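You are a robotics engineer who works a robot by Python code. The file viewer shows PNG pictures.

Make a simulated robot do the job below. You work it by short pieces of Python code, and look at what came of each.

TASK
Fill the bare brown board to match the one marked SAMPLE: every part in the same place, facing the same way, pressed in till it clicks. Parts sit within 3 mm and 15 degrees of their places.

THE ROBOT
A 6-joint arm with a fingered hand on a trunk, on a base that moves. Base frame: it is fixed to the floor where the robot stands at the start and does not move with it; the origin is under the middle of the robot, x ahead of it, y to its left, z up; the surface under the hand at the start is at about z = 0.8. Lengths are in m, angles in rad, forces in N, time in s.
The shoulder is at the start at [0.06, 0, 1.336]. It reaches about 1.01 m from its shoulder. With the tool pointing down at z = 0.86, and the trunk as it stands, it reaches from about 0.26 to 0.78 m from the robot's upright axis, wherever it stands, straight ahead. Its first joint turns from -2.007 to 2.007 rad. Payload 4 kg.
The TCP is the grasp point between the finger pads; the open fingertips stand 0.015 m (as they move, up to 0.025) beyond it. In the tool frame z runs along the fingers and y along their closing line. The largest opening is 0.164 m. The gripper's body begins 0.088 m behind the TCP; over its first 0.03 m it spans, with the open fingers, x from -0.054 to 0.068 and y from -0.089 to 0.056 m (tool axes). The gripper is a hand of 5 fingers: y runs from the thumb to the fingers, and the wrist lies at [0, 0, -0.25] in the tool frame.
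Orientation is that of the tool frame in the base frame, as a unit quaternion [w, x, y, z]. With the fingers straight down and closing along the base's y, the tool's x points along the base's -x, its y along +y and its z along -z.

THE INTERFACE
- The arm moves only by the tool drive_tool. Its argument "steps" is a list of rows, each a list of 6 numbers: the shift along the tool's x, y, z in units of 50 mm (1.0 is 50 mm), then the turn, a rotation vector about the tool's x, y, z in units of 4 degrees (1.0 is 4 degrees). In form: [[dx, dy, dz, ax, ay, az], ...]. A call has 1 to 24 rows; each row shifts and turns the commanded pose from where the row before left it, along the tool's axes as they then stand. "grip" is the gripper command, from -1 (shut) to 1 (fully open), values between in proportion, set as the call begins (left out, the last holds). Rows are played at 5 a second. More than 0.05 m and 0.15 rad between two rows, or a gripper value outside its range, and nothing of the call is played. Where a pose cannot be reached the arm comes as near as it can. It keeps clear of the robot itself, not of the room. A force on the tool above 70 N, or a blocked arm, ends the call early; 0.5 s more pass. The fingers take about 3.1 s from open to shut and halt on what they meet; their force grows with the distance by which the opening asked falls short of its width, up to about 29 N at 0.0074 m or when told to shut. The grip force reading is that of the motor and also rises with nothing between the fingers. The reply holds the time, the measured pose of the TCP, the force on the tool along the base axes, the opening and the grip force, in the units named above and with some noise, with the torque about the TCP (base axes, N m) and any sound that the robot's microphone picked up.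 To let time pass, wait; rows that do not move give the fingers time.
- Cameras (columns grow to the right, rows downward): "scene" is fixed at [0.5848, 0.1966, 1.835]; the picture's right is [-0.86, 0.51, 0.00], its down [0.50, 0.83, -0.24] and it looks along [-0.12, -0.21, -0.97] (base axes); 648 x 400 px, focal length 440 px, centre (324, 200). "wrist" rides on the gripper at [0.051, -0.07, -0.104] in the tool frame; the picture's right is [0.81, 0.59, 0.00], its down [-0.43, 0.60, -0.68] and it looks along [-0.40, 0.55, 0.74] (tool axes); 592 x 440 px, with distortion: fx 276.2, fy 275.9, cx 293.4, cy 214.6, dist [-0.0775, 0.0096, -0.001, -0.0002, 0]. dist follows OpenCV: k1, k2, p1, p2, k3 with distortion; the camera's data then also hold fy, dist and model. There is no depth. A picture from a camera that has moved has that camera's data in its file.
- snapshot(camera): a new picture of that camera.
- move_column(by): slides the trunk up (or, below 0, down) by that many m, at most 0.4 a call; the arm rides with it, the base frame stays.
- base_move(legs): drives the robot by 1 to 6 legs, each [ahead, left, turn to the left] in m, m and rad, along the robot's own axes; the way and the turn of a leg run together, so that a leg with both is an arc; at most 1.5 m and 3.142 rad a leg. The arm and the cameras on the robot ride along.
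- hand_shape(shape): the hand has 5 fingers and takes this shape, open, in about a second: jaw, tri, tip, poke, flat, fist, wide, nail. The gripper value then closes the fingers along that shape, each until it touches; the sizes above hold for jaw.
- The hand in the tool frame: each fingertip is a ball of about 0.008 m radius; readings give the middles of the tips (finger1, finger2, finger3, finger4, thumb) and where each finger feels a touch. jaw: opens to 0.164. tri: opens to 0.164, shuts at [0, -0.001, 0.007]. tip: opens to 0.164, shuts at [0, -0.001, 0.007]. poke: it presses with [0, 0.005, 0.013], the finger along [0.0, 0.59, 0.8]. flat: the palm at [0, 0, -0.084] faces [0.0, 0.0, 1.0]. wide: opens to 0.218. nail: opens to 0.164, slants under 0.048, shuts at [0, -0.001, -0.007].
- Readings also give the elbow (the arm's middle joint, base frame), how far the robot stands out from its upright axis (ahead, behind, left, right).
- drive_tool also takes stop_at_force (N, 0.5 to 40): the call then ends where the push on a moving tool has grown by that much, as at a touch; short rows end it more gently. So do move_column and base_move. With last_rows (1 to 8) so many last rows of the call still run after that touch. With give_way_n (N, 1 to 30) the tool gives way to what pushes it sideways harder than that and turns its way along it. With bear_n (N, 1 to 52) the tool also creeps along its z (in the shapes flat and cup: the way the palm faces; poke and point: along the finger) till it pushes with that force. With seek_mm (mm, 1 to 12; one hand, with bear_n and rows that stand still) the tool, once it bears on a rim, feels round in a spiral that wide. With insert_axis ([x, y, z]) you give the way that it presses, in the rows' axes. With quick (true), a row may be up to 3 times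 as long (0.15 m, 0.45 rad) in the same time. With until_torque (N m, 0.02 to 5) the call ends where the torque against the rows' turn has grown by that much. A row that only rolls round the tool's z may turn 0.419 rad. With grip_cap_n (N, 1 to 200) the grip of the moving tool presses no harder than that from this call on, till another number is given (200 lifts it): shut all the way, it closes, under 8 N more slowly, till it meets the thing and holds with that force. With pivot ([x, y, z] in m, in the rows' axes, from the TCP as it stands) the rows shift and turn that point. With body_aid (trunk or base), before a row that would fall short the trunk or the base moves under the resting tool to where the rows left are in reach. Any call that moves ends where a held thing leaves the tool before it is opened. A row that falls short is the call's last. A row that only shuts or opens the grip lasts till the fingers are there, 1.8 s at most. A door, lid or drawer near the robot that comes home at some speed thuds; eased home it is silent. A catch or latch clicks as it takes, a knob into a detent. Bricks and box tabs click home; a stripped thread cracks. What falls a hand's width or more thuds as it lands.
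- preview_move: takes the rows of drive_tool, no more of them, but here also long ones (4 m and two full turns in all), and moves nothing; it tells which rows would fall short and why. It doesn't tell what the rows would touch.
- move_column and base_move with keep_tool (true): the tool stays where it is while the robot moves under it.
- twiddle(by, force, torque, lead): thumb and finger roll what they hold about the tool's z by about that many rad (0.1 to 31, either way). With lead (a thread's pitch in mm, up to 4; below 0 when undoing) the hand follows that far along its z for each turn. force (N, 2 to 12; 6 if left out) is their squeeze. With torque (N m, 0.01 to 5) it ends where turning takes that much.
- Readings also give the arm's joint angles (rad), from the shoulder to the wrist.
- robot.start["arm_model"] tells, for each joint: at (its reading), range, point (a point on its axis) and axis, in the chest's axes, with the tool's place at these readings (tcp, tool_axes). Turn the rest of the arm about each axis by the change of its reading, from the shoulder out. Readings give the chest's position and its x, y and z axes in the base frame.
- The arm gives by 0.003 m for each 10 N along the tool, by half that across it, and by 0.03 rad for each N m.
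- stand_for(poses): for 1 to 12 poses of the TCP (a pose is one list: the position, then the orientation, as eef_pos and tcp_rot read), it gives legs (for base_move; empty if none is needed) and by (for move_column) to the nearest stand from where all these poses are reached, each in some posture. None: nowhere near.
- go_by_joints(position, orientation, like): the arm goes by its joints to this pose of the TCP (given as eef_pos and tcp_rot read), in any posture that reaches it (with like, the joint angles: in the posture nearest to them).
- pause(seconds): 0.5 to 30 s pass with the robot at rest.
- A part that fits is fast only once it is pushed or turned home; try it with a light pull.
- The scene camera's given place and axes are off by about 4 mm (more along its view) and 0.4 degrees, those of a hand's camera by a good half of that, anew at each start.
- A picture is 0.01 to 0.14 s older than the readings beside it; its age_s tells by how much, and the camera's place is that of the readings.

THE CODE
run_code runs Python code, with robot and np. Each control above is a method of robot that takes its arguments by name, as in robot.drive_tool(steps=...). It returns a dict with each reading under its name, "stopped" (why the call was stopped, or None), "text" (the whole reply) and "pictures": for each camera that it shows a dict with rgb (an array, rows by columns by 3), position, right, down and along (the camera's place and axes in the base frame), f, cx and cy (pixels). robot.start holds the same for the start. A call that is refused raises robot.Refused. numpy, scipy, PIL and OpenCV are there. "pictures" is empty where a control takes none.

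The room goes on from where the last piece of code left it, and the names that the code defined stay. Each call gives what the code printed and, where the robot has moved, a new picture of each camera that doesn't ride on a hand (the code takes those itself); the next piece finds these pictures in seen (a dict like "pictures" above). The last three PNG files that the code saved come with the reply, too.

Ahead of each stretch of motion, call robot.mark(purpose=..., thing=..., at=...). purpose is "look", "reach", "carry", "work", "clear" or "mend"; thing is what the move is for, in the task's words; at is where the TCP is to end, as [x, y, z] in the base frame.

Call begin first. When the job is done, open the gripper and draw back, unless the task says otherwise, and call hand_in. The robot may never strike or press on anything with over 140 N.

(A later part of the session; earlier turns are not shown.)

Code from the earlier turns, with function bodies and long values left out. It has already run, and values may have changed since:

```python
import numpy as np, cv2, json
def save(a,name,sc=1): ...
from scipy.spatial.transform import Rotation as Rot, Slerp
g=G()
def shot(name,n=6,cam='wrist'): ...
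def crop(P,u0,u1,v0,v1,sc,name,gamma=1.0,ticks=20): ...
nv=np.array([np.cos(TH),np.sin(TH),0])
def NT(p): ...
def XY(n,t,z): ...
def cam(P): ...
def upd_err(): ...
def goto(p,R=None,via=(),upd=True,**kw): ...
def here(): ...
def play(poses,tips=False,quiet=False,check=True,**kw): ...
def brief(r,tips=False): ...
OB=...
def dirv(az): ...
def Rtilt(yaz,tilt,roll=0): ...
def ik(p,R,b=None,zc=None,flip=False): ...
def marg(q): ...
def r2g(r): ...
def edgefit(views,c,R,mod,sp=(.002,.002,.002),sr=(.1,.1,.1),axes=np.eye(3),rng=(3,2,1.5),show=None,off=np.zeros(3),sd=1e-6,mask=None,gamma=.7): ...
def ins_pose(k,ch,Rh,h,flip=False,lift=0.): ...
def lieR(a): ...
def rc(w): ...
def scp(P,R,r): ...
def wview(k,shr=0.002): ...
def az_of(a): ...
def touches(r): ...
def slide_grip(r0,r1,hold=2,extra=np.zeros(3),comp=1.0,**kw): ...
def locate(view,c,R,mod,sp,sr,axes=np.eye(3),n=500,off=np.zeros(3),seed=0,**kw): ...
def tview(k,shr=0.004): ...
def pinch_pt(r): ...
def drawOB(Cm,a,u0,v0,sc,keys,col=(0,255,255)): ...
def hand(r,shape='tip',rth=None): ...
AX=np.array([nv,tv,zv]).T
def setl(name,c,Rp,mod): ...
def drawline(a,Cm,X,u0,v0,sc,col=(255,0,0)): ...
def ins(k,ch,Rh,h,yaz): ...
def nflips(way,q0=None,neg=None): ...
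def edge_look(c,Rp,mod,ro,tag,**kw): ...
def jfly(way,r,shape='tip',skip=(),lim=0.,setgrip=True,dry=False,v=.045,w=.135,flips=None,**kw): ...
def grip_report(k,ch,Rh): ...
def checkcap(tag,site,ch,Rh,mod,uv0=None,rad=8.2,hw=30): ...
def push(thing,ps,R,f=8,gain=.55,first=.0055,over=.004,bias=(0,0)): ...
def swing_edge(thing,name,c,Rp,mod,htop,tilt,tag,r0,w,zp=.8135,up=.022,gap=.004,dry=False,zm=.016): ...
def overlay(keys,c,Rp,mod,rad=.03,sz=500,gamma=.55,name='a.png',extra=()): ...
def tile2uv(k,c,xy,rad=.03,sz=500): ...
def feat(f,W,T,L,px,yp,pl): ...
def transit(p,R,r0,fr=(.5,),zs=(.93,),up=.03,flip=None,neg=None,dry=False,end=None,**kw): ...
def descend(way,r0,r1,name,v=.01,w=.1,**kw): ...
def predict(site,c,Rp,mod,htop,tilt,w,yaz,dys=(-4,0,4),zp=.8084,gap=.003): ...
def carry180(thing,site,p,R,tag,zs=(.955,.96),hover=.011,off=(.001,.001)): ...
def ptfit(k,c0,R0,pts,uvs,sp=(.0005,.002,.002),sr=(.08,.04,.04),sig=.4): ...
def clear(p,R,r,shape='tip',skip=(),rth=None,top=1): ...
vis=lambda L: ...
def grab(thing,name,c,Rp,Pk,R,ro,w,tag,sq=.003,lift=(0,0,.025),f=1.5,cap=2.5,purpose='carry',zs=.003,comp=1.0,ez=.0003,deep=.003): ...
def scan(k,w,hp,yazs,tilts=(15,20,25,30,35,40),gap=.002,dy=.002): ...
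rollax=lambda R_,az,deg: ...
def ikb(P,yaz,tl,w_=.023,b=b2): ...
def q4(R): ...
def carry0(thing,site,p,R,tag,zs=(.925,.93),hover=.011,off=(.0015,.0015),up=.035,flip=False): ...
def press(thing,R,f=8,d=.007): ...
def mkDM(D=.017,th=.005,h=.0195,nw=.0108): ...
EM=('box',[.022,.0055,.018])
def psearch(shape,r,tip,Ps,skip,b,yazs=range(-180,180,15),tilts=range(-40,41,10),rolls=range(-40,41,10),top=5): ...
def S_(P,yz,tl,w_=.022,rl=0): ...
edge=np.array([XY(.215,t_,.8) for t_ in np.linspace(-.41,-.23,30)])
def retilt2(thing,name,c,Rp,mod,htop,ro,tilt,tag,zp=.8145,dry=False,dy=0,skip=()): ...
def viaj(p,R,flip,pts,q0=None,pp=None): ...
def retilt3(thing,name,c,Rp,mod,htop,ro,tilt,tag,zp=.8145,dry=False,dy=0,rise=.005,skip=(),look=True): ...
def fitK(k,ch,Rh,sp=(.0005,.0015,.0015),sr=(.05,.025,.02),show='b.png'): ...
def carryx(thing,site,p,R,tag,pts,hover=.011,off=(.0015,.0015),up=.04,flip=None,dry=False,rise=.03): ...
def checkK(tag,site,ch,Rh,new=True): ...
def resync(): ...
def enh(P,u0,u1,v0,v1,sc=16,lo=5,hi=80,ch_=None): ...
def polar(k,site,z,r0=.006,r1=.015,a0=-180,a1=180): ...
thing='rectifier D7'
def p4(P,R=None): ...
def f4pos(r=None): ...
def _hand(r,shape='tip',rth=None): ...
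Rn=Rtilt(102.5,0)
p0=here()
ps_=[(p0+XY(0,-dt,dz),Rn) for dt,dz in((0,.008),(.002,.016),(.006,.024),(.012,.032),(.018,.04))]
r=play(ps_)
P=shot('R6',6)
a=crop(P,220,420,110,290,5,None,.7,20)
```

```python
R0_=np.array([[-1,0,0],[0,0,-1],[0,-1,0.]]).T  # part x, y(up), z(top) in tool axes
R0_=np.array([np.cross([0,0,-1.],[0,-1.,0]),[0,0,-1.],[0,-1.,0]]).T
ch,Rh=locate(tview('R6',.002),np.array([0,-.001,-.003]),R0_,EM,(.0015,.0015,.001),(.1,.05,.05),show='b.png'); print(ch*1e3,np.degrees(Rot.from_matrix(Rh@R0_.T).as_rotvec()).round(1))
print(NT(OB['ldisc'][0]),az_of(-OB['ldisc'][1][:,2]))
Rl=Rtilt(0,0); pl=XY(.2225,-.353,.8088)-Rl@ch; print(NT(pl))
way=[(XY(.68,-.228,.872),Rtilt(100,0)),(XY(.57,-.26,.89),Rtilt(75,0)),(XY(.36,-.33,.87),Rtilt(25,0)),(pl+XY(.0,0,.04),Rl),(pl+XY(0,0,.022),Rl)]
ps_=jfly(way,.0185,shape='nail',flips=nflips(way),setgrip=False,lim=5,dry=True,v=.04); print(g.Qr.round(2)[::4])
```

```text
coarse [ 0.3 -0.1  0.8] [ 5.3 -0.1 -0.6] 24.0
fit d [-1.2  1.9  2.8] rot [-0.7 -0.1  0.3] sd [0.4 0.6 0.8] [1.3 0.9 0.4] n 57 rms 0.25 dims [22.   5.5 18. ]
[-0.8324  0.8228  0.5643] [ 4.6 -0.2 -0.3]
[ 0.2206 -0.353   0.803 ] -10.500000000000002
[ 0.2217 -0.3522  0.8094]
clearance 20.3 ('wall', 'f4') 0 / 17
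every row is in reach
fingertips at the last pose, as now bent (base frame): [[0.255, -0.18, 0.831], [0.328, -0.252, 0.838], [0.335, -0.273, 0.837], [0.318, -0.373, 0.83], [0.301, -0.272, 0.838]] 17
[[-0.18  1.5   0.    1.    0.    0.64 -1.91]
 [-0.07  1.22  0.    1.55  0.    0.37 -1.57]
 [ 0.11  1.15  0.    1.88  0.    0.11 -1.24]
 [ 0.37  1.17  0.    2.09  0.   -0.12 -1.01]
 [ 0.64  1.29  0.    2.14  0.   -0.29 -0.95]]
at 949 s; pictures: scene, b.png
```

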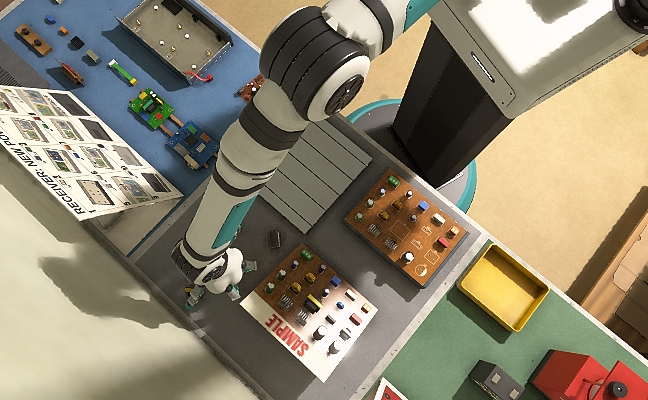

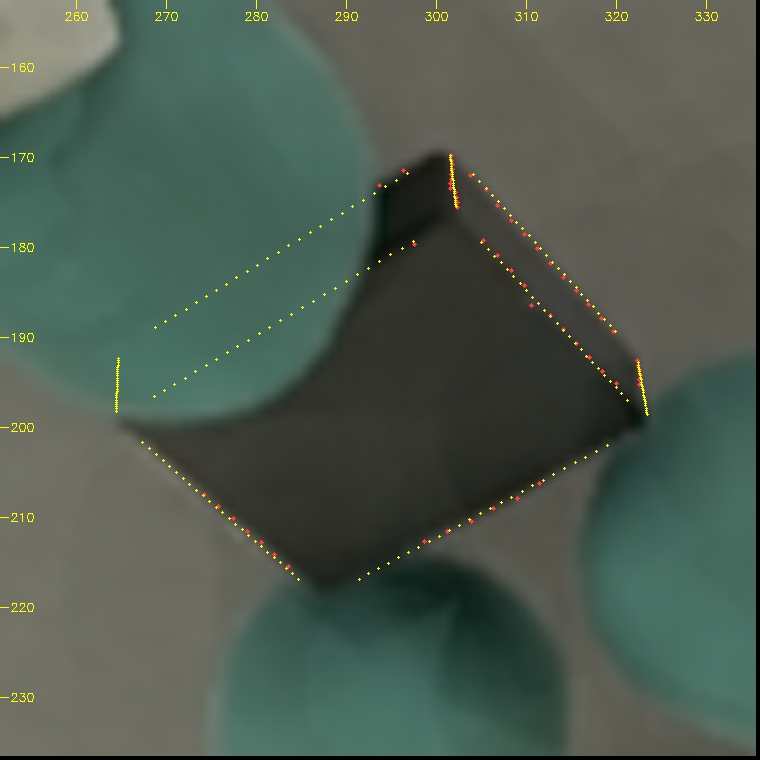

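```python
ch=np.array([.0003,-.001,-.0027]); upd_err()
pl=XY(.2225,-.353,.8088)-Rl@ch; print(NT(pl))
way=[(XY(.68,-.228,.872),Rtilt(100,0)),(XY(.57,-.26,.89),Rtilt(75,0)),(XY(.36,-.33,.87),Rtilt(25,0)),(pl+XY(.01,0,.045),Rl),(pl+XY(0,0,.028),Rl)]
r=jfly(way,.0185,shape='nail',flips=nflips(way),setgrip=False,lim=5,v=.04); print(r['fingertips'])
P=shot('R7',8); a=crop(P,220,400,90,260,5.5,None,.7,20); drawOB(cam('R7'),a,220,90,5.5,['ldisc']); drawline(a,cam('R7'),edge,220,90,5.5); save(a,'a.png')
```

```text
[ 0.2235 -0.3533  0.8061]
clearance 19.9 ('ltrB', 'f4') 0 / 17
t 953.7 ntz [ 0.223  -0.3538  0.8302] err [-0.3 -0.6 -3.9] deg [-0.2 -0.   0. ] F [-0.8, 0.0, -0.5] w 0.0212 gf 5.4 stop 
    touch: [-, [0.0084, 0.0105, -0.0019], [-0.0071, 0.0099, -0.0015], -, [-0.0007, -0.012, -0.0058]]
[[0.1028, -0.0329, -0.0019], [0.0111, 0.0148, -0.0082], [-0.0101, 0.0154, -0.0086], [-0.0936, -0.0309, 0.0028], [-0.0003, -0.0178, -0.0077]]
at 954 s; pictures: scene, a.png
```

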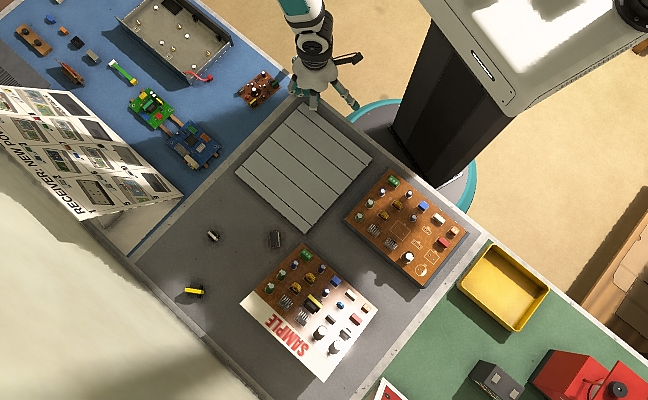

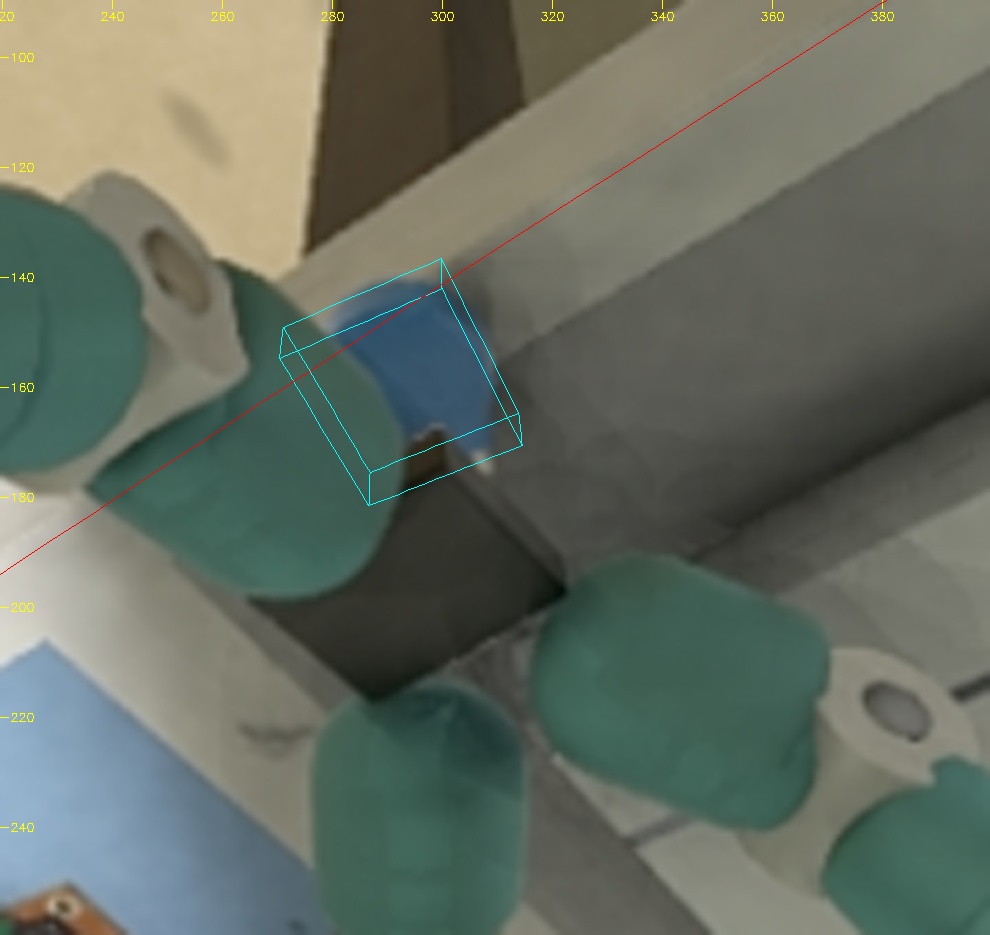

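```python
r=goto(pl+[0,0,.006],Rl,v=.007)
r=goto(pl-[0,0,.003],Rl,v=.002,stop_at_force=1.5,upd=False); g.R=Rl; print(r['fingertips'])
P=shot('R8',6); a=crop(P,240,380,130,260,7,None,.7,20); drawOB(cam('R8'),a,240,130,7,['ldisc']); drawline(a,cam('R8'),edge,240,130,7); save(a,'a.png')
```

```text
t 954.9 ntz [ 0.224  -0.3537  0.8146] err [ 0.6 -0.2  2.5] deg [ 0.2 -0.1  0. ] F [-0.3, 0.0, -0.1] w 0.0212 gf 4.9 stop 
    touch: [-, [0.0077, 0.0106, -0.0008], [-0.0064, 0.0098, -0.0013], -, [-0.0001, -0.0129, -0.0064]]
t 956.6 ntz [ 0.2242 -0.3516  0.8094] err [-0.5  2.1 -5.2] deg [ 0.2 -0.3  0. ] F [-1.1, 0.0, 0.4] w 0.0214 gf 4.7 stop stopped in row 6: the force on the tool changed by as much a
    touch: [-, [0.0071, 0.0097, -0.0013], [-0.0076, 0.0106, -0.0012], -, [-0.0002, -0.0123, -0.0059]]
[[0.1028, -0.0329, -0.0019], [0.0114, 0.0137, -0.0082], [-0.0101, 0.0154, -0.0086], [-0.0936, -0.0309, 0.0028], [-0.0003, -0.0178, -0.0077]]
at 957 s; pictures: scene, a.png
```

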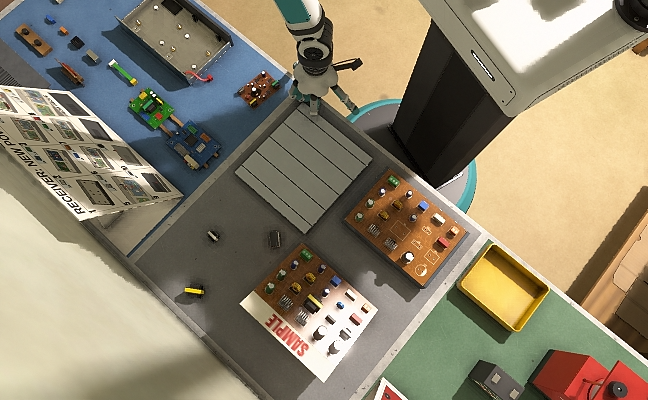

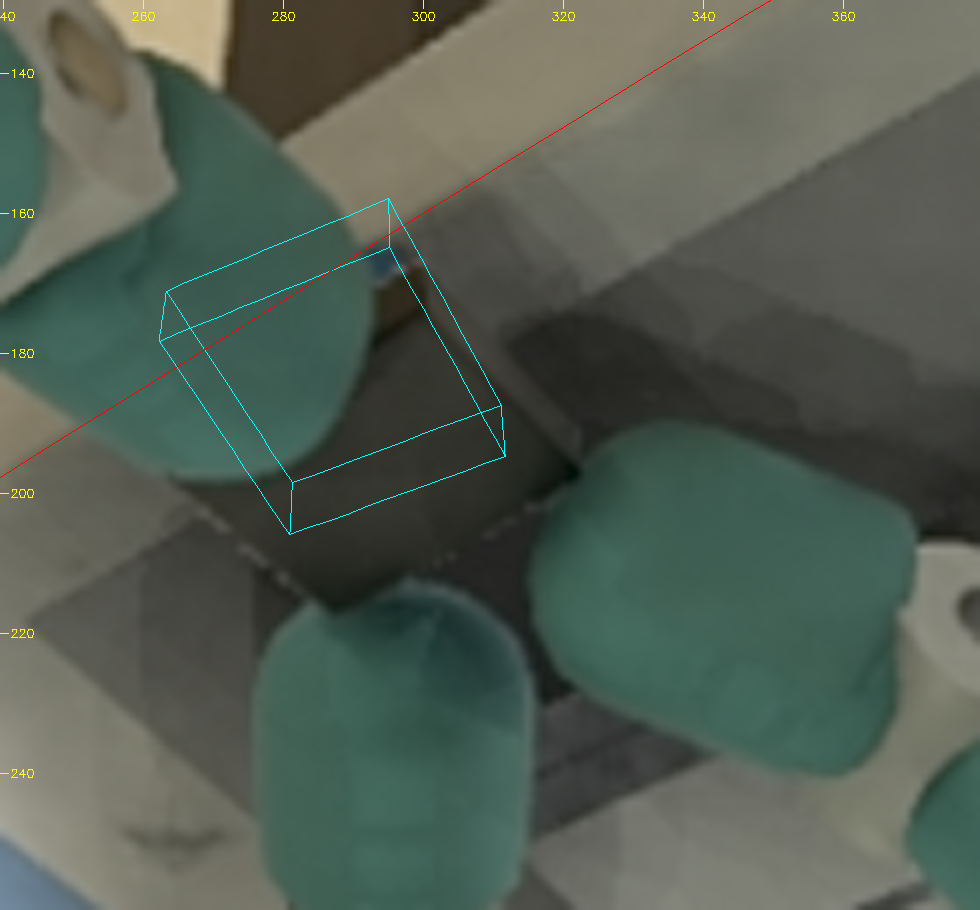

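```python
r=goto(here()+XY(-.001,-.0005,-.004),Rl,v=.0012,stop_at_force=2,upd=False); g.R=Rl; print(r['fingertips'])
P=shot('R9',6); a=crop(P,240,380,130,260,7,None,.7,20); drawOB(cam('R9'),a,240,130,7,['ldisc']); drawline(a,cam('R9'),edge,240,130,7); save(a,'a.png')
```

```text
t 957.8 ntz [ 0.2227 -0.352   0.8086] err [-1.2 -0.9 -0.8] deg [ 0.2 -0.3  0. ] F [-0.1, 0.0, 0.1] w 0.0203 gf 5.2 stop stopped in row 3: the force on the tool changed by as much a
    touch: [-, [0.0075, 0.0105, -0.0001], [-0.0083, 0.0097, -0.0011], -, [-0.0001, -0.0122, -0.0046]]
[[0.1028, -0.0329, -0.0019], [0.0096, 0.0151, -0.0083], [-0.0107, 0.0145, -0.0077], [-0.0936, -0.0309, 0.0028], [-0.0007, -0.0179, -0.0072]]
at 958 s; pictures: scene, a.png
```

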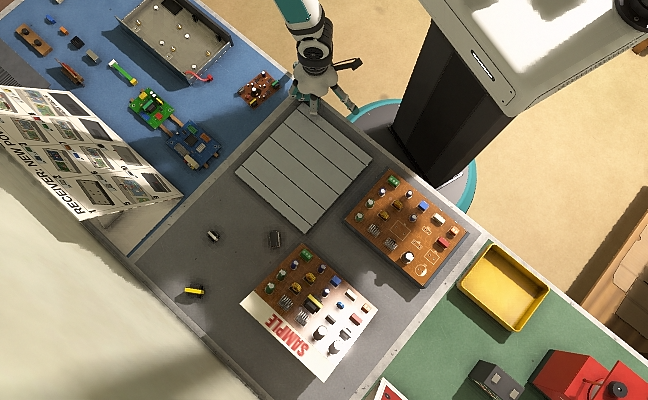

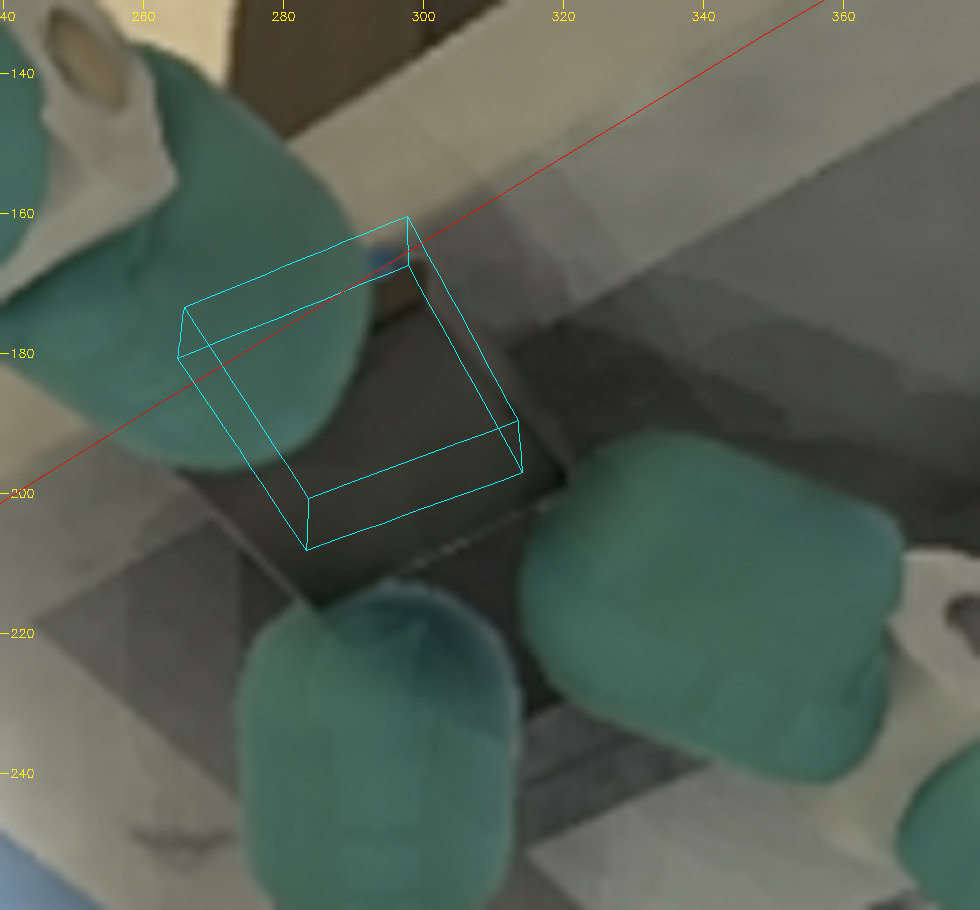

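```python
robot.mark(purpose='clear',thing=thing,at=list(here()+[0,0,.035]))
r=play([(g.p,g.R)]*4,grip=r2g(.03)); print(r['fingertips'])
if not touches(r):
    r=goto(here()+[0,0,.034],Rl,v=.01)
P=shot('R10',8); a=crop(P,240,380,110,240,7,None,.7,20); drawOB(cam('R10'),a,240,110,7,['ldisc']); drawline(a,cam('R10'),edge,240,110,7); save(a,'a.png')
c,Rp=locate(wview('R10'),XY(.2225,-.3525,.8088),lieR(nv),EM,(.002,.002,.0004),(.01,.01,.06),axes=AX,show='b.png'); print(NT(c),az_of(-Rp[:,2]))
```

```text
t 960.1 ntz [ 0.2232 -0.353   0.8105] err [ 0.7 -0.8  1.9] deg [ 0.6 -0.3  0.2] F [-1.2, 0.6, 6.2] w 0.0479 gf 0.1 stop 
    mean force: [-1.0, -0.67, 2.77]
    touch: [-, [0.0239, 0.0362, -0.0021], -, -, -]
[[0.1125, -0.036, -0.0108], [0.0189, 0.0256, -0.0073], [-0.018, 0.0235, -0.0075], [-0.1126, -0.0358, -0.0111], [0.0001, -0.0293, -0.0073]]
coarse [-2.  -0.3  0.3] [-0.2 -0.2 -0.8] 16.0
fit d [ 0.7 -0.7 -0.7] rot [ 1.4 -1.7 -0. ] sd [0.3 0.3 0.6] [0.9 0.8 0.5] n 74 rms 0.49 dims [22.   5.5 18. ]
[ 0.2212 -0.3534  0.8084] -0.8799785328936515
at 960 s; pictures: scene, a.png, b.png
```

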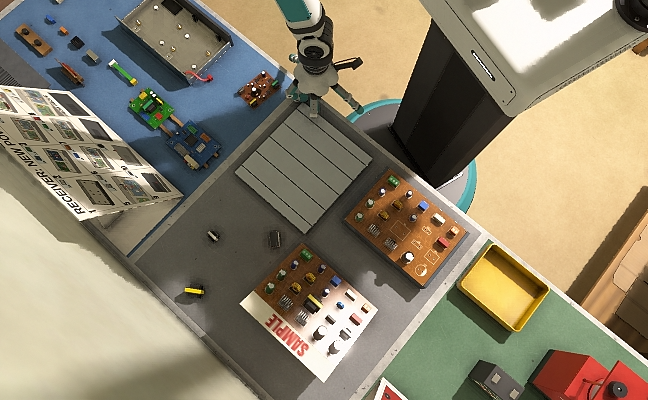

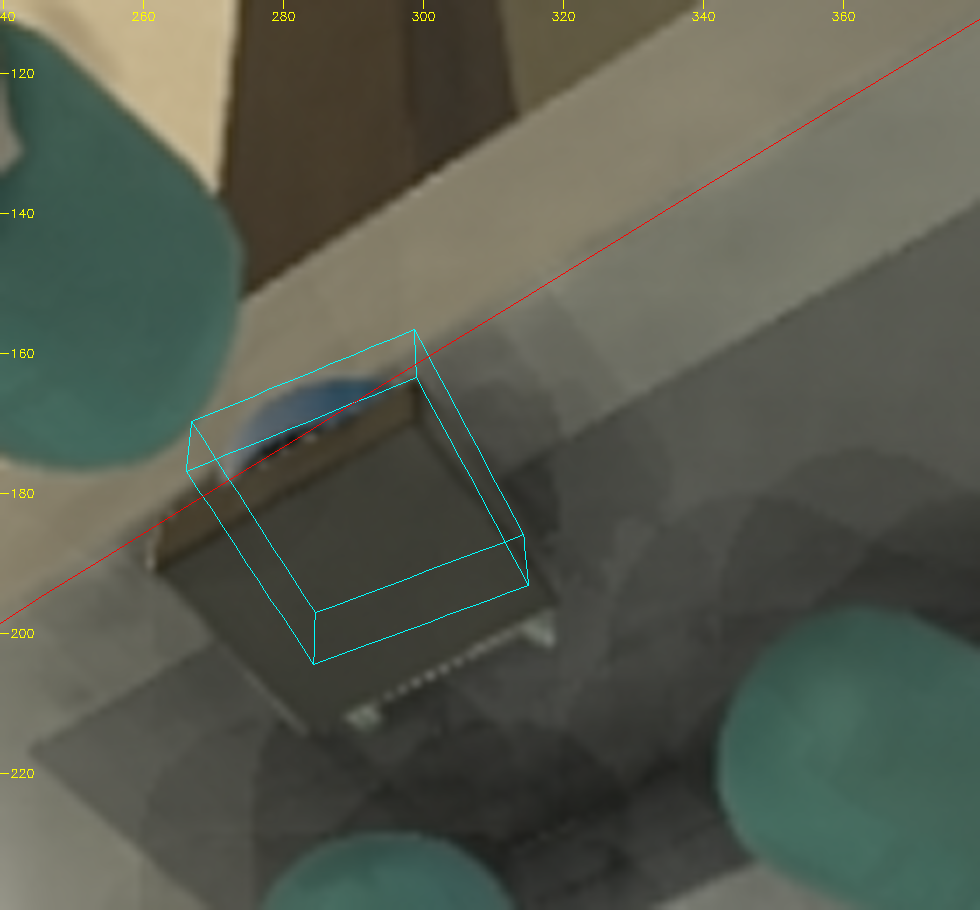

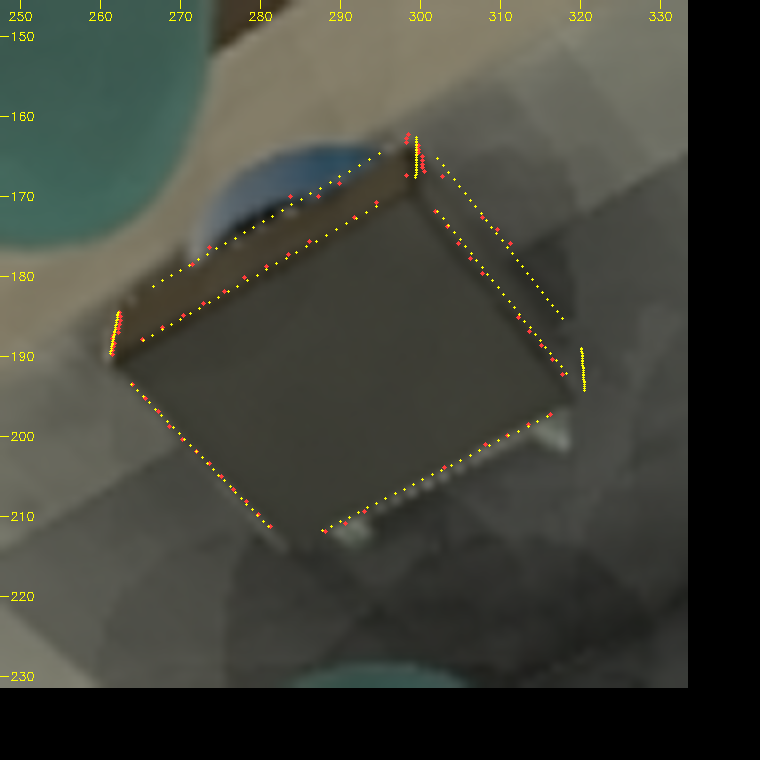

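```python
setl('rect',c,Rp,EM); resync()
r=goto(here()+XY(-.004,0,.034),Rl,v=.012)
print(clear(here(),Rl,.09,top=3))
if clear(here(),Rl,.09)[0]>4:
    r=robot.hand_shape(shape='tip'); g.last=r; brief(r,True); upd_err()
P=shot('R11',8)
c,Rp=locate(wview('R11'),c,Rp,EM,(.001,.001,.0004),(.01,.01,.03),axes=AX,show='b.png'); print(NT(c),az_of(-Rp[:,2]))
```

```text
t 961.5 ntz [ 0.2199 -0.3523  0.8418] err [ 0.5  0.9 -2.7] deg [-0.4  0.3  0.2] F [-0.2, -0.3, 0.3] w 0.0462 gf 0.1 stop 
[(15.8, 'plate', 'f2'), (27.8, 'table', 'f2'), (36.7, 'pcb1', 'f3')]
t 962.4 ntz [ 0.2201 -0.3524  0.8416] err [ 0.2  0.  -0.2] deg [-0.4  0.3  0.2] F [-0.5, -0.2, 0.6] w 0.1563 gf 0.0 stop 
    tips [[0.1125, -0.036, -0.0108], [0.0509, 0.0719, 0.007], [-0.0519, 0.0715, 0.0073], [-0.1126, -0.0358, -0.0111], [0.0002, -0.0885, 0.0059]] q [0.634, 1.255, 0.0, 2.18, 0.024, -0.297, -0.969]
coarse [-0.7  0.8 -0.2] [0.1 0.  0.5] 18.1
fit d [ 0.7 -0.1 -1.1] rot [-0.1 -0.3  1.2] sd [0.3 0.3 0.7] [0.5 0.6 0.5] n 84 rms 0.66 dims [22.   5.5 18. ]
[ 0.2211 -0.3527  0.8071] 0.8817053509592901
at 963 s; pictures: scene, b.png
```

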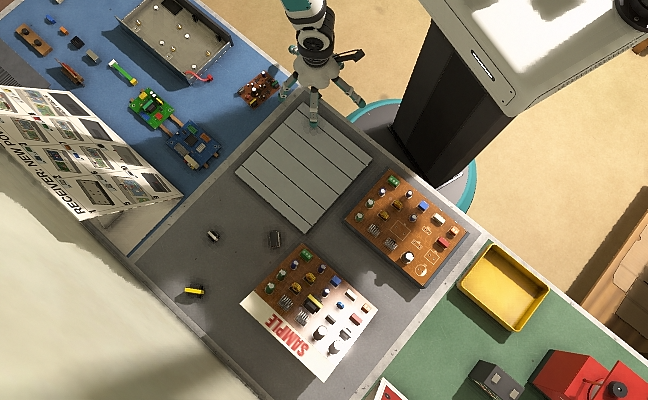

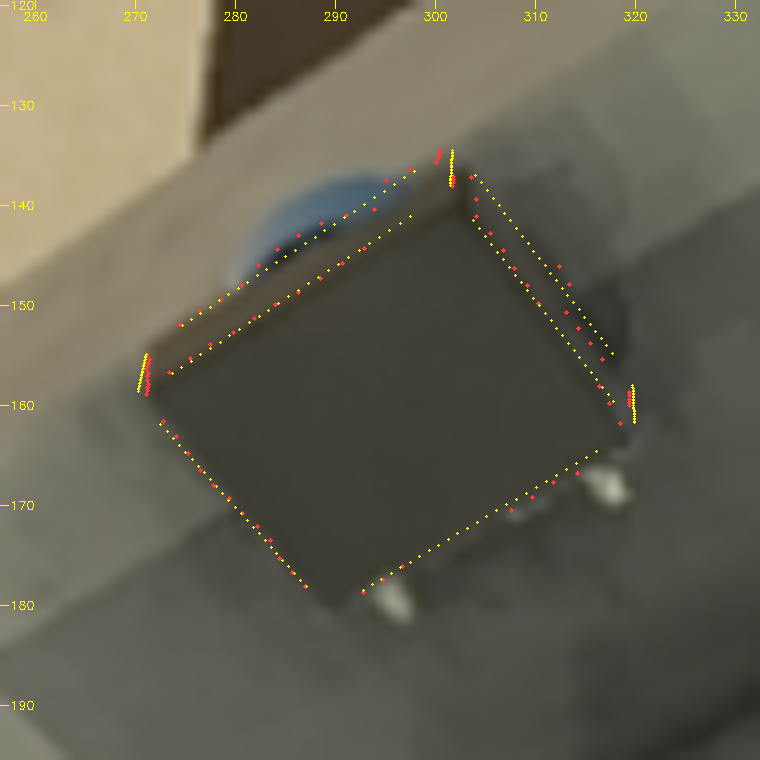

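```python
for w_ in(.0205,.021,.0215,.022):
    for h_ in(.0175,.018):
        M_=('box',[w_,.0055,h_]); cc,RR=edgefit([wview('R10'),wview('R11')],XY(.2212,-.353,.8087),lieR(nv),M_,sp=(.001,.001,.0005),sr=(.01,.01,.03),axes=AX,rng=(1.75,1.5),show=None); print('   ',NT(cc))
c=XY(.2212,-.353,.8087); Rp=lieR(nv)
for tl in(-68,-71,-74):
  for dy in(-6,-3,0,3,6):
    Pk=c+Rp[:,2]*(.009-.0045); R_=Rtilt(dy,tl); rf=rc(.0212)-.003; p_=scp(Pk,R_,rf); ch_=R_.T@(c-p_); Rh_=R_.T@Rp
    pi_,Ri=max([ins_pose('D7',ch_,Rh_,.018,f) for f in(False,True)],key=lambda x:x[1][:,1]@nv); PP=pi_+Ri@[0,.809*rf,.007]
    print(tl,dy,'roll',round(np.degrees(np.arcsin(Ri[2,0])),1),[clear(scp(PP,Ri,r_),Ri,r_,top=2) for r_ in(rc(.0212),rc(.0212)+.002)],clear(scp(Pk,R_,.036),R_,.036,skip=('lrect',),top=3)[1:],round(marg(ik(p_,R_,flip=True)),2))
```

```text
(views, c, R, mod, sp=(0.002, 0.002, 0.002), sr=(0.1, 0.1, 0.1), axes=array([[1., 0., 0.],
       [0., 1., 0.],
       [0., 0., 1.]]), rng=(3, 2, 1.5), show=None, off=array([0., 0., 0.]), sd=1e-06, mask=None, gamma=0.7)
fit d [-1.8  1.3  3.1] rot [-0.1 -0.3 -1.5] sd [0.3 0.2 0.5] [0.5 0.6 0.3] n 140 rms 0.61 dims [20.5  5.5 17.5]
    [ 0.2194 -0.3517  0.8118]
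fit d [-1.9  1.2  2.8] rot [-0.  -1.6 -1.9] sd [0.2 0.2 0.4] [0.5 0.7 0.4] n 169 rms 0.69 dims [20.5  5.5 18. ]
    [ 0.2193 -0.3518  0.8115]
fit d [-1.4  0.9  2.4] rot [ 0.  -0.2 -1.2] sd [0.2 0.2 0.4] [0.5 0.6 0.3] n 145 rms 0.7 dims [21.   5.5 17.5]
    [ 0.2198 -0.3521  0.8111]
fit d [-1.4  0.8  1.8] rot [ 0.2 -1.6 -1.5] sd [0.2 0.2 0.4] [0.5 0.7 0.3] n 172 rms 0.71 dims [21.   5.5 18. ]
    [ 0.2198 -0.3522  0.8105]
fit d [-0.6  0.   0.8] rot [ 0.1 -1.7 -0.9] sd [0.2 0.2 0.4] [0.5 1.1 0.3] n 146 rms 0.71 dims [21.5  5.5 17.5]
    [ 0.2206 -0.353   0.8095]
fit d [-0.7  0.2  0.8] rot [ 0.5 -2.8 -1.4] sd [0.2 0.2 0.4] [0.6 0.7 0.3] n 159 rms 0.69 dims [21.5  5.5 18. ]
    [ 0.2205 -0.3528  0.8095]
fit d [-0.3 -0.1  0.4] rot [ 0.7 -0.3 -0.4] sd [0.2 0.2 0.3] [0.7 0.6 0.4] n 123 rms 0.71 dims [22.   5.5 17.5]
    [ 0.2209 -0.3531  0.8091]
fit d [-0.4 -0.   0.3] rot [ 1.3 -3.2 -0.5] sd [0.2 0.2 0.3] [0.8 0.8 0.3] n 146 rms 0.69 dims [22.   5.5 18. ]
    [ 0.2208 -0.353   0.809 ]
-68 -6 roll -6.0 [[(4.2, 'bQ3', 'f3'), (4.6, 'holder', 'f2')], [(4.0, 'bQ3', 'f3'), (4.4, 'holder', 'f2')]] [(2.1, 'ldisc', 'f2'), (31.1, 'plate', 'f2')] 0.25
-68 -3 roll -3.0 [[(2.6, 'bQ3', 'f3'), (5.5, 'holder', 'f2')], [(2.3, 'bQ3', 'f3'), (5.5, 'holder', 'f2')]] [(2.0, 'ldisc', 'f2'), (32.2, 'plate', 'f2')] 0.27
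-68 0 roll 0.0 [[(1.2, 'bQ3', 'f3'), (6.5, 'holder', 'f2')], [(0.8, 'bQ3', 'f3'), (6.5, 'holder', 'f2')]] [(1.8, 'ldisc', 'f2'), (33.3, 'plate', 'f2')] 0.3
-68 3 roll 3.0 [[(0.1, 'bQ3', 'f3'), (5.5, 'holder', 'f3')], [(-0.3, 'bQ3', 'f3'), (5.5, 'holder', 'f3')]] [(1.7, 'table', 'f2'), (32.8, 'plate', 'f3')] 0.32
-68 6 roll 6.0 [[(-1.1, 'bQ3', 'f3'), (4.6, 'holder', 'f3')], [(-1.0, 'bQ3', 'f3'), (4.4, 'holder', 'f3')]] [(1.3, 'ldisc', 'f2'), (31.7, 'plate', 'f3')] 0.33
-71 -6 roll -6.0 [[(4.6, 'holder', 'f2'), (5.6, 'bQ3', 'f3')], [(4.4, 'holder', 'f2'), (5.6, 'bQ3', 'f3')]] [(2.1, 'ldisc', 'f2'), (31.1, 'plate', 'f2')] 0.24
-71 -3 roll -3.0 [[(4.0, 'bQ3', 'f3'), (5.5, 'holder', 'f2')], [(3.9, 'bQ3', 'f3'), (5.5, 'holder', 'f2')]] [(2.0, 'ldisc', 'f2'), (32.2, 'plate', 'f2')] 0.26
-71 0 roll 0.0 [[(2.5, 'bQ3', 'f3'), (6.5, 'holder', 'f2')], [(2.3, 'bQ3', 'f3'), (6.5, 'holder', 'f2')]] [(1.8, 'ldisc', 'f2'), (33.3, 'plate', 'f2')] 0.28
-71 3 roll 3.0 [[(1.1, 'bQ3', 'f3'), (5.5, 'holder', 'f3')], [(0.9, 'bQ3', 'f3'), (5.5, 'holder', 'f3')]] [(1.7, 'table', 'f2'), (32.8, 'plate', 'f3')] 0.28
-71 6 roll 6.0 [[(0.1, 'bQ3', 'f3'), (4.6, 'holder', 'f3')], [(-0.1, 'bQ3', 'f3'), (4.4, 'holder', 'f3')]] [(1.3, 'ldisc', 'f2'), (31.7, 'plate', 'f3')] 0.28
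-74 -6 roll -6.0 [[(4.6, 'holder', 'f2'), (7.2, 'bQ3', 'f3')], [(4.4, 'holder', 'f2'), (7.3, 'bQ3', 'f3')]] [(2.1, 'ldisc', 'f2'), (31.1, 'plate', 'f2')] 0.22
-74 -3 roll -3.0 [[(5.5, 'holder', 'f2'), (5.6, 'bQ3', 'f3')], [(5.5, 'holder', 'f2'), (5.6, 'bQ3', 'f3')]] [(2.0, 'ldisc', 'f2'), (32.2, 'plate', 'f2')] 0.23
-74 0 roll 0.0 [[(4.0, 'bQ3', 'f3'), (6.5, 'holder', 'f2')], [(4.0, 'bQ3', 'f3'), (6.5, 'holder', 'f2')]] [(1.8, 'ldisc', 'f2'), (33.3, 'plate', 'f2')] 0.23
-74 3 roll 3.0 [[(2.6, 'bQ3', 'f3'), (5.5, 'holder', 'f3')], [(2.6, 'bQ3', 'f3'), (5.5, 'holder', 'f3')]] [(1.7, 'table', 'f2'), (32.8, 'plate', 'f3')] 0.22
-74 6 roll 6.0 [[(1.4, 'bQ3', 'f3'), (4.6, 'holder', 'f3')], [(1.4, 'bQ3', 'f3'), (4.4, 'holder', 'f3')]] [(1.3, 'ldisc', 'f2'), (31.7, 'plate', 'f3')] 0.22
at 963 s; pictures: none, as the robot has not moved
```

```python
EM=('box',[.022,.0055,.0177]); c=XY(.2209,-.353,.8088); Rp=lieR(dirv(-.5)); setl('rect',c,Rp,EM); resync()
ro=rc(.022+.008); Rg=Rtilt(-3.5,-72); Pk=c+Rp[:,2]*(.00885-.0045); ph=scp(Pk+[0,0,.005],Rg,ro)
P0=pinch_pt(ro); print(NT(P0),NT(Pk),ro)
way,fl=viaj(ph,Rg,True,[(s,P0+(Pk+[0,0,.02]-P0)*min(1,s*1.5)+XY(0,0,.004)*np.sin(np.pi*s)) for s in(.15,.3,.5,.7)]+[(.88,Pk+[0,0,.013])],pp=np.array([0,.809*ro,.007]))
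way+=[(ph,Rg)]; fl+=[True]
robot.mark(purpose='reach',thing=thing,at=list(scp(Pk,Rg,ro)))
g.r0=.089
try:
    ps_=jfly(way,ro,flips=fl,dry=True,w=.12,lim=1); print(g.Qr.round(2)[::3])
    Hs,nm=hand(.029); W=scp(Pk,Rg,.029)+Hs[:,:3]@Rg.T; i=[j for j in range(len(nm)) if nm[j]=='th']; print('thumb max n',max(NT(W[j])[0]+Hs[j,3] for j in i))
    r=jfly(way,ro,flips=fl,w=.12,lim=1)
finally: g.r0=None
print(r['joint angles'])
c,Rp=edge_look(c,Rp,EM,ro,'R12')
```

```text
[ 0.2517 -0.3523  0.8344] [ 0.2166 -0.353   0.8088] 0.0391156462585034
clearance 2.2 ('lrect', 'f3') 13 / 14
every row is in reach
fingertips at the last pose, as now bent (base frame): [[0.25, -0.171, 0.755], [0.313, -0.215, 0.852], [0.339, -0.318, 0.853], [0.304, -0.389, 0.756], [0.278, -0.279, 0.699]] 14
[[ 0.68  1.27  0.    2.19 -0.09 -0.34 -0.94]
 [ 1.04  1.37  0.    2.19 -0.65 -0.6  -0.74]
 [ 1.38  1.53  0.    2.09 -1.06 -0.79 -0.6 ]
 [ 1.67  1.75  0.    1.87 -1.46 -0.97 -0.46]
 [ 1.72  1.91  0.    1.57 -1.82 -1.14 -0.33]]
thumb max n 0.2103690625107292
clearance 2.2 ('lrect', 'f3') 13 / 14
t 966.3 ntz [ 0.2    -0.3531  0.7854] err [ 0.2 -1.1 -0.5] deg [ 0.  -0.1 -0.5] F [-0.4, 0.2, 0.1] w 0.0626 gf 0.1 stop 
[1.721, 1.925, 0.0, 1.539, -1.845, -1.152, -0.328]
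coarse [-0.4  0.3 -1.4] [-0.   0.   0.1] 28.4
fit d [ 3.6 -1.5  1.5] rot [ 0.   0.1 -2.2] sd [0.6 0.3 0.3] [0.3 0.3 0.5] n 92 rms 0.38 dims [22.   5.5 17.7]
[ 0.2242 -0.3542  0.8089] -2.622194429006264 [ 0.2165 -0.3541  0.8133] [[0.0241, 0.0317, 0.0075], [-0.0238, 0.0314, 0.0062]]
at 966 s; pictures: scene, b.png, a.png
```

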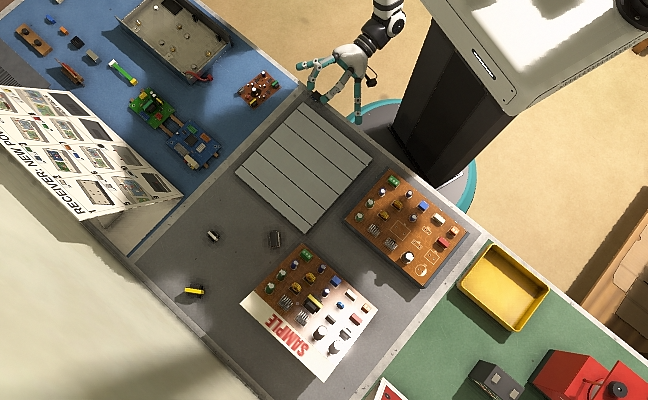

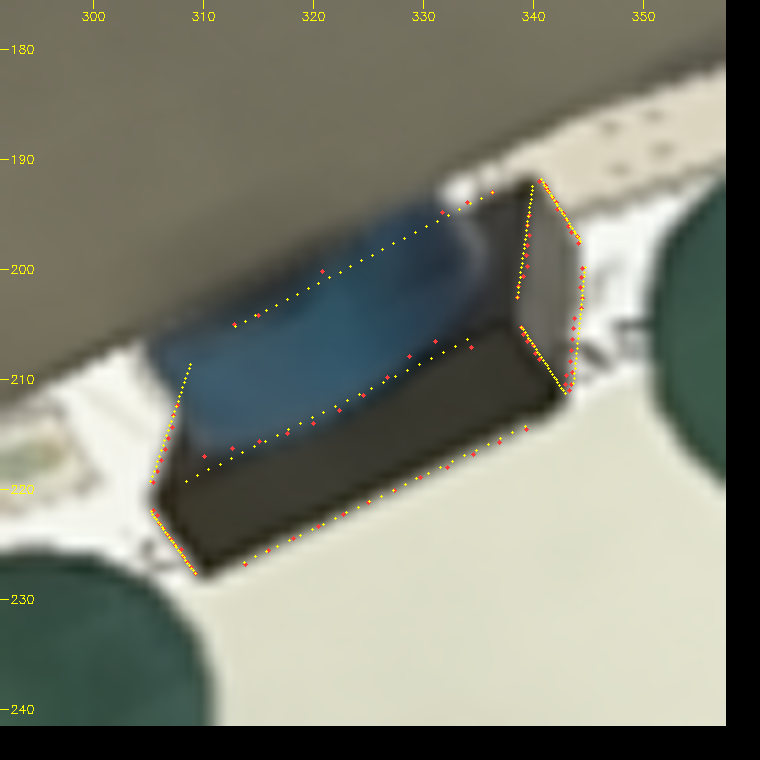

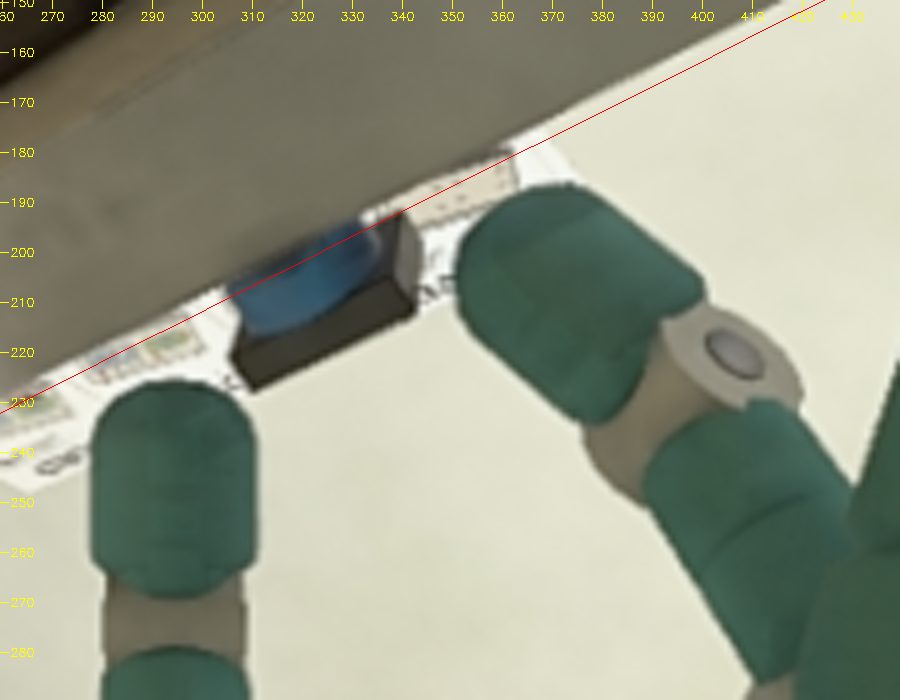

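```python
c=XY(.2238,-.354,.8089); Rp=lieR(dirv(-1.5)); Rg=Rtilt(-4.5,-72); Pk=c+Rp[:,2]*(.00885-.0048); w=.0218
ch,Rh=grab(thing,'rect',c,Rp,Pk,Rg,ro,w,'R13',sq=.003,lift=(-.002,0,.018),deep=.0012,zs=.003)
print(ch*1e3)
```

```text
t 967.3 ntz [ 0.2046 -0.3521  0.7845] err [1.  0.9 0.5] deg [-0.2  0.2 -0.6] F [-1.0, -0.1, 0.1] w 0.0626 gf 0.0 stop 
t 968.6 ntz [ 0.2031 -0.3519  0.7875] err [-1.8  0.2 -0.9] deg [-0.2  0.2 -0.6] F [-0.1, -0.5, -0.5] w 0.0496 gf 0.0 stop 
    mean force: [-0.08, 0.22, 0.06]
t 969.9 ntz [ 0.2048 -0.3522  0.786 ] err [-0.1  0.5  1.8] deg [-0.2  0.2 -0.6] F [0.6, 0.3, -0.4] w 0.0519 gf 0.0 stop 
pinch pt [ 0.2198 -0.3534  0.8095] want [ 0.2198 -0.3539  0.8089]
t 971.0 ntz [ 0.2068 -0.3529  0.7886] err [ 1.1 -0.3 -0.9] deg [-0.2  0.2 -0.6] F [1.0, -0.2, 0.0] w 0.0462 gf 2.5 stop 
    mean force: [-0.17, 0.18, -0.19]
    touch: [-, [0.0113, 0.0242, 0.0055], [-0.0112, 0.0239, 0.0057], -, -]
t 972.6 ntz [ 0.2035 -0.3523  0.8074] err [-0.4 -0.1 -0.1] deg [-0.4  0.2 -0.4] F [-0.3, 1.3, -0.3] w 0.041 gf 0.1 stop 
    touch: [-, [0.011, 0.0237, 0.0077], [-0.0102, 0.0238, 0.0069], -, -]
[[0.0184, 0.0242, 0.0063], [-0.0175, 0.024, 0.007]] [0.0003, -0.0289, 0.0079]
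[ 0.2964 24.5758  9.8835]
at 973 s; pictures: scene, a.png
```

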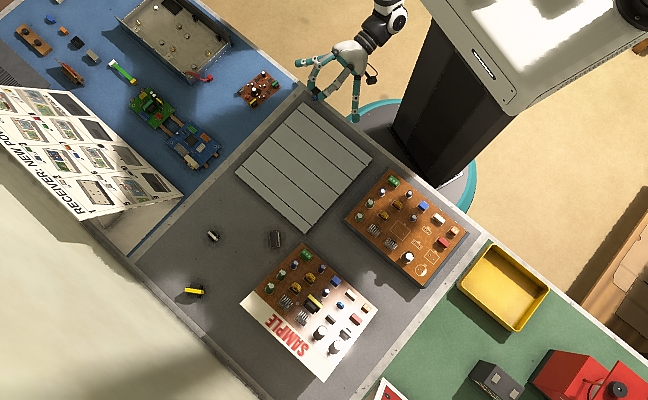

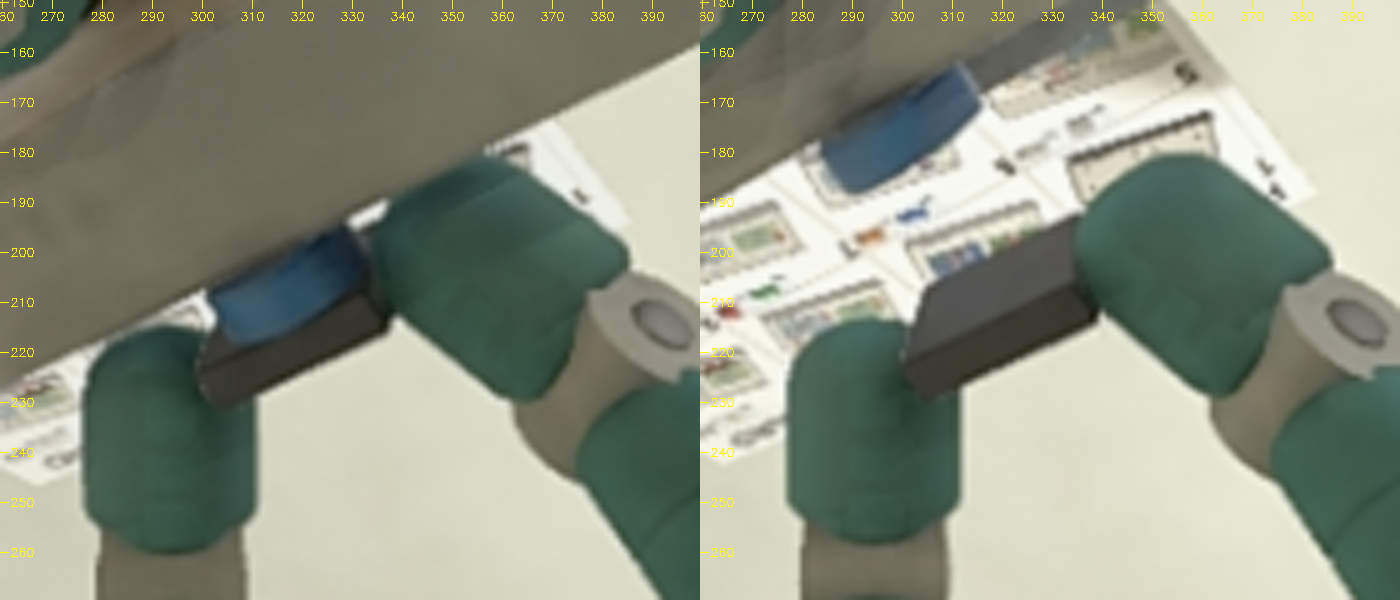

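```python
ch1,Rh1=locate(tview('R13b',.002),ch,Rh,EM,(.0006,.001,.001),(.1,.03,.03),show='b.png'); print(ch1*1e3,np.degrees(Rot.from_matrix(Rh1@Rh.T).as_rotvec()).round(1)); grip_report('R13b',ch1,Rh1)
p_,R_=ins('D7',ch1,Rh1,.0177,0)
```

```text
coarse [-0.  -0.7  0. ] [3.  0.2 0.1] 21.2
fit d [0.3 0.5 0.5] rot [-0.4  1.1 -1. ] sd [0.4 0.5 0.7] [0.6 0.8 0.7] n 59 rms 0.39 dims [22.   5.5 17.7]
[ 0.5347 24.3507 10.4187] [ 2.6  1.2 -0.9]
balls in part frame (mm) [[-18.1, 1.0, 2.5], [17.7, 0.5, 4.9]]
ins yaz -1.5 tilt 15.3 roll -4.9 pinch h 12.8
at 973 s; pictures: b.png
```

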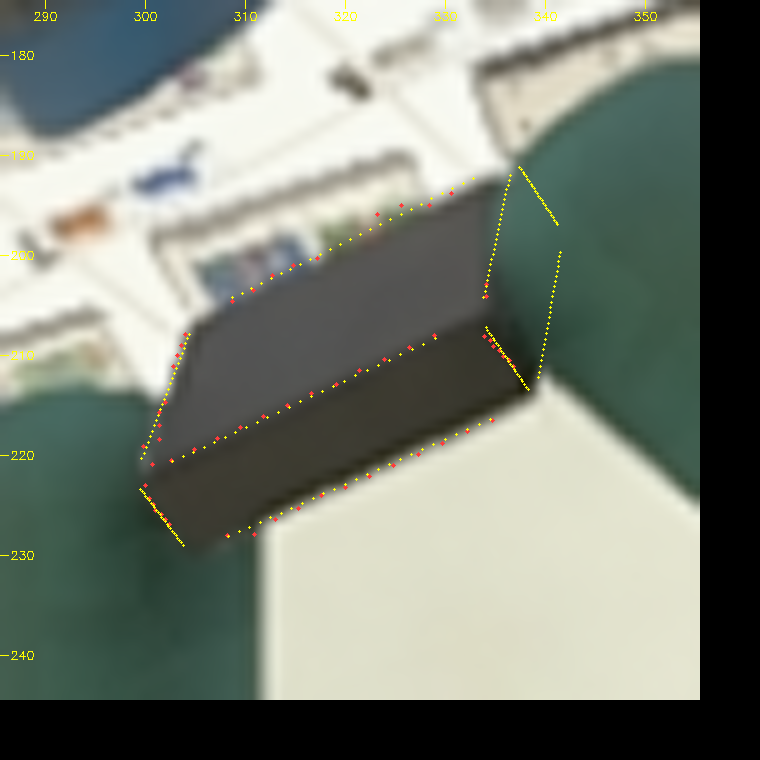

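```python
g.rf=rc(w)-.005
r=slide_grip(g.rl,g.rf,hold=3,comp=.3,grip_cap_n=18); print(r['fingertips'][1:3])
P=shot('R14',8)
ch2,Rh2=locate(tview('R14',.002),ch1+[0,-.001,0],Rh1,EM,(.0006,.001,.001),(.1,.03,.03),show='b.png'); print(ch2*1e3,np.degrees(Rot.from_matrix(Rh2@Rh1.T).as_rotvec()).round(1)); grip_report('R14',ch2,Rh2)
ps,R=ins('D7',ch2,Rh2,.0177,0); PP=ps+R@[0,.809*g.rf,.007]
print([clear(scp(PP,R,r_),R,r_,top=3) for r_ in(rc(w)-.002,rc(w)+.002)],[ik(ps,R,flip=f).round(2) for f in(False,True)])
```

```text
t 973.9 ntz [ 0.2035 -0.3519  0.8074] err [-0.2  0.3 -0.5] deg [-0.3 -0.1 -0.5] F [-0.5, 0.3, 0.3] w 0.0388 gf 0.1 stop 
    mean force: [-0.07, 0.37, -0.07]
    touch: [-, [0.0108, 0.0241, 0.0083], [-0.011, 0.0239, 0.0076], -, -]
[[0.0169, 0.0232, 0.0071], [-0.0166, 0.024, 0.0091]]
coarse [-0.4  0.1 -0.2] [ 0.6 -0.2  1.1] 21.3
fit d [0.7 0.5 0. ] rot [-0.8  1.1 -2.7] sd [0.4 0.6 0.7] [0.6 0.9 0.8] n 54 rms 0.31 dims [22.   5.5 17.7]
[ 0.7832 23.9109 10.2895] [-0.2  0.8 -1.6]
balls in part frame (mm) [[-16.4, 0.6, 1.5], [17.2, -0.1, 3.0]]
ins yaz -3.2 tilt 15.3 roll -6.2 pinch h 12.6
[[(3.7, 'holder', 'f2'), (7.3, 'bQ3', 'f3'), (12.1, 'bin', 'f1')], [(3.5, 'holder', 'f2'), (7.5, 'bQ3', 'f3'), (9.6, 'bF17', 'th')]] [array([-0.9 ,  1.2 ,  0.  ,  1.86,  0.19,  0.37,  0.44]), array([-0.9 ,  1.2 ,  0.  ,  1.86, -2.95, -0.37, -2.7 ])]
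at 974 s; pictures: scene, b.png
```

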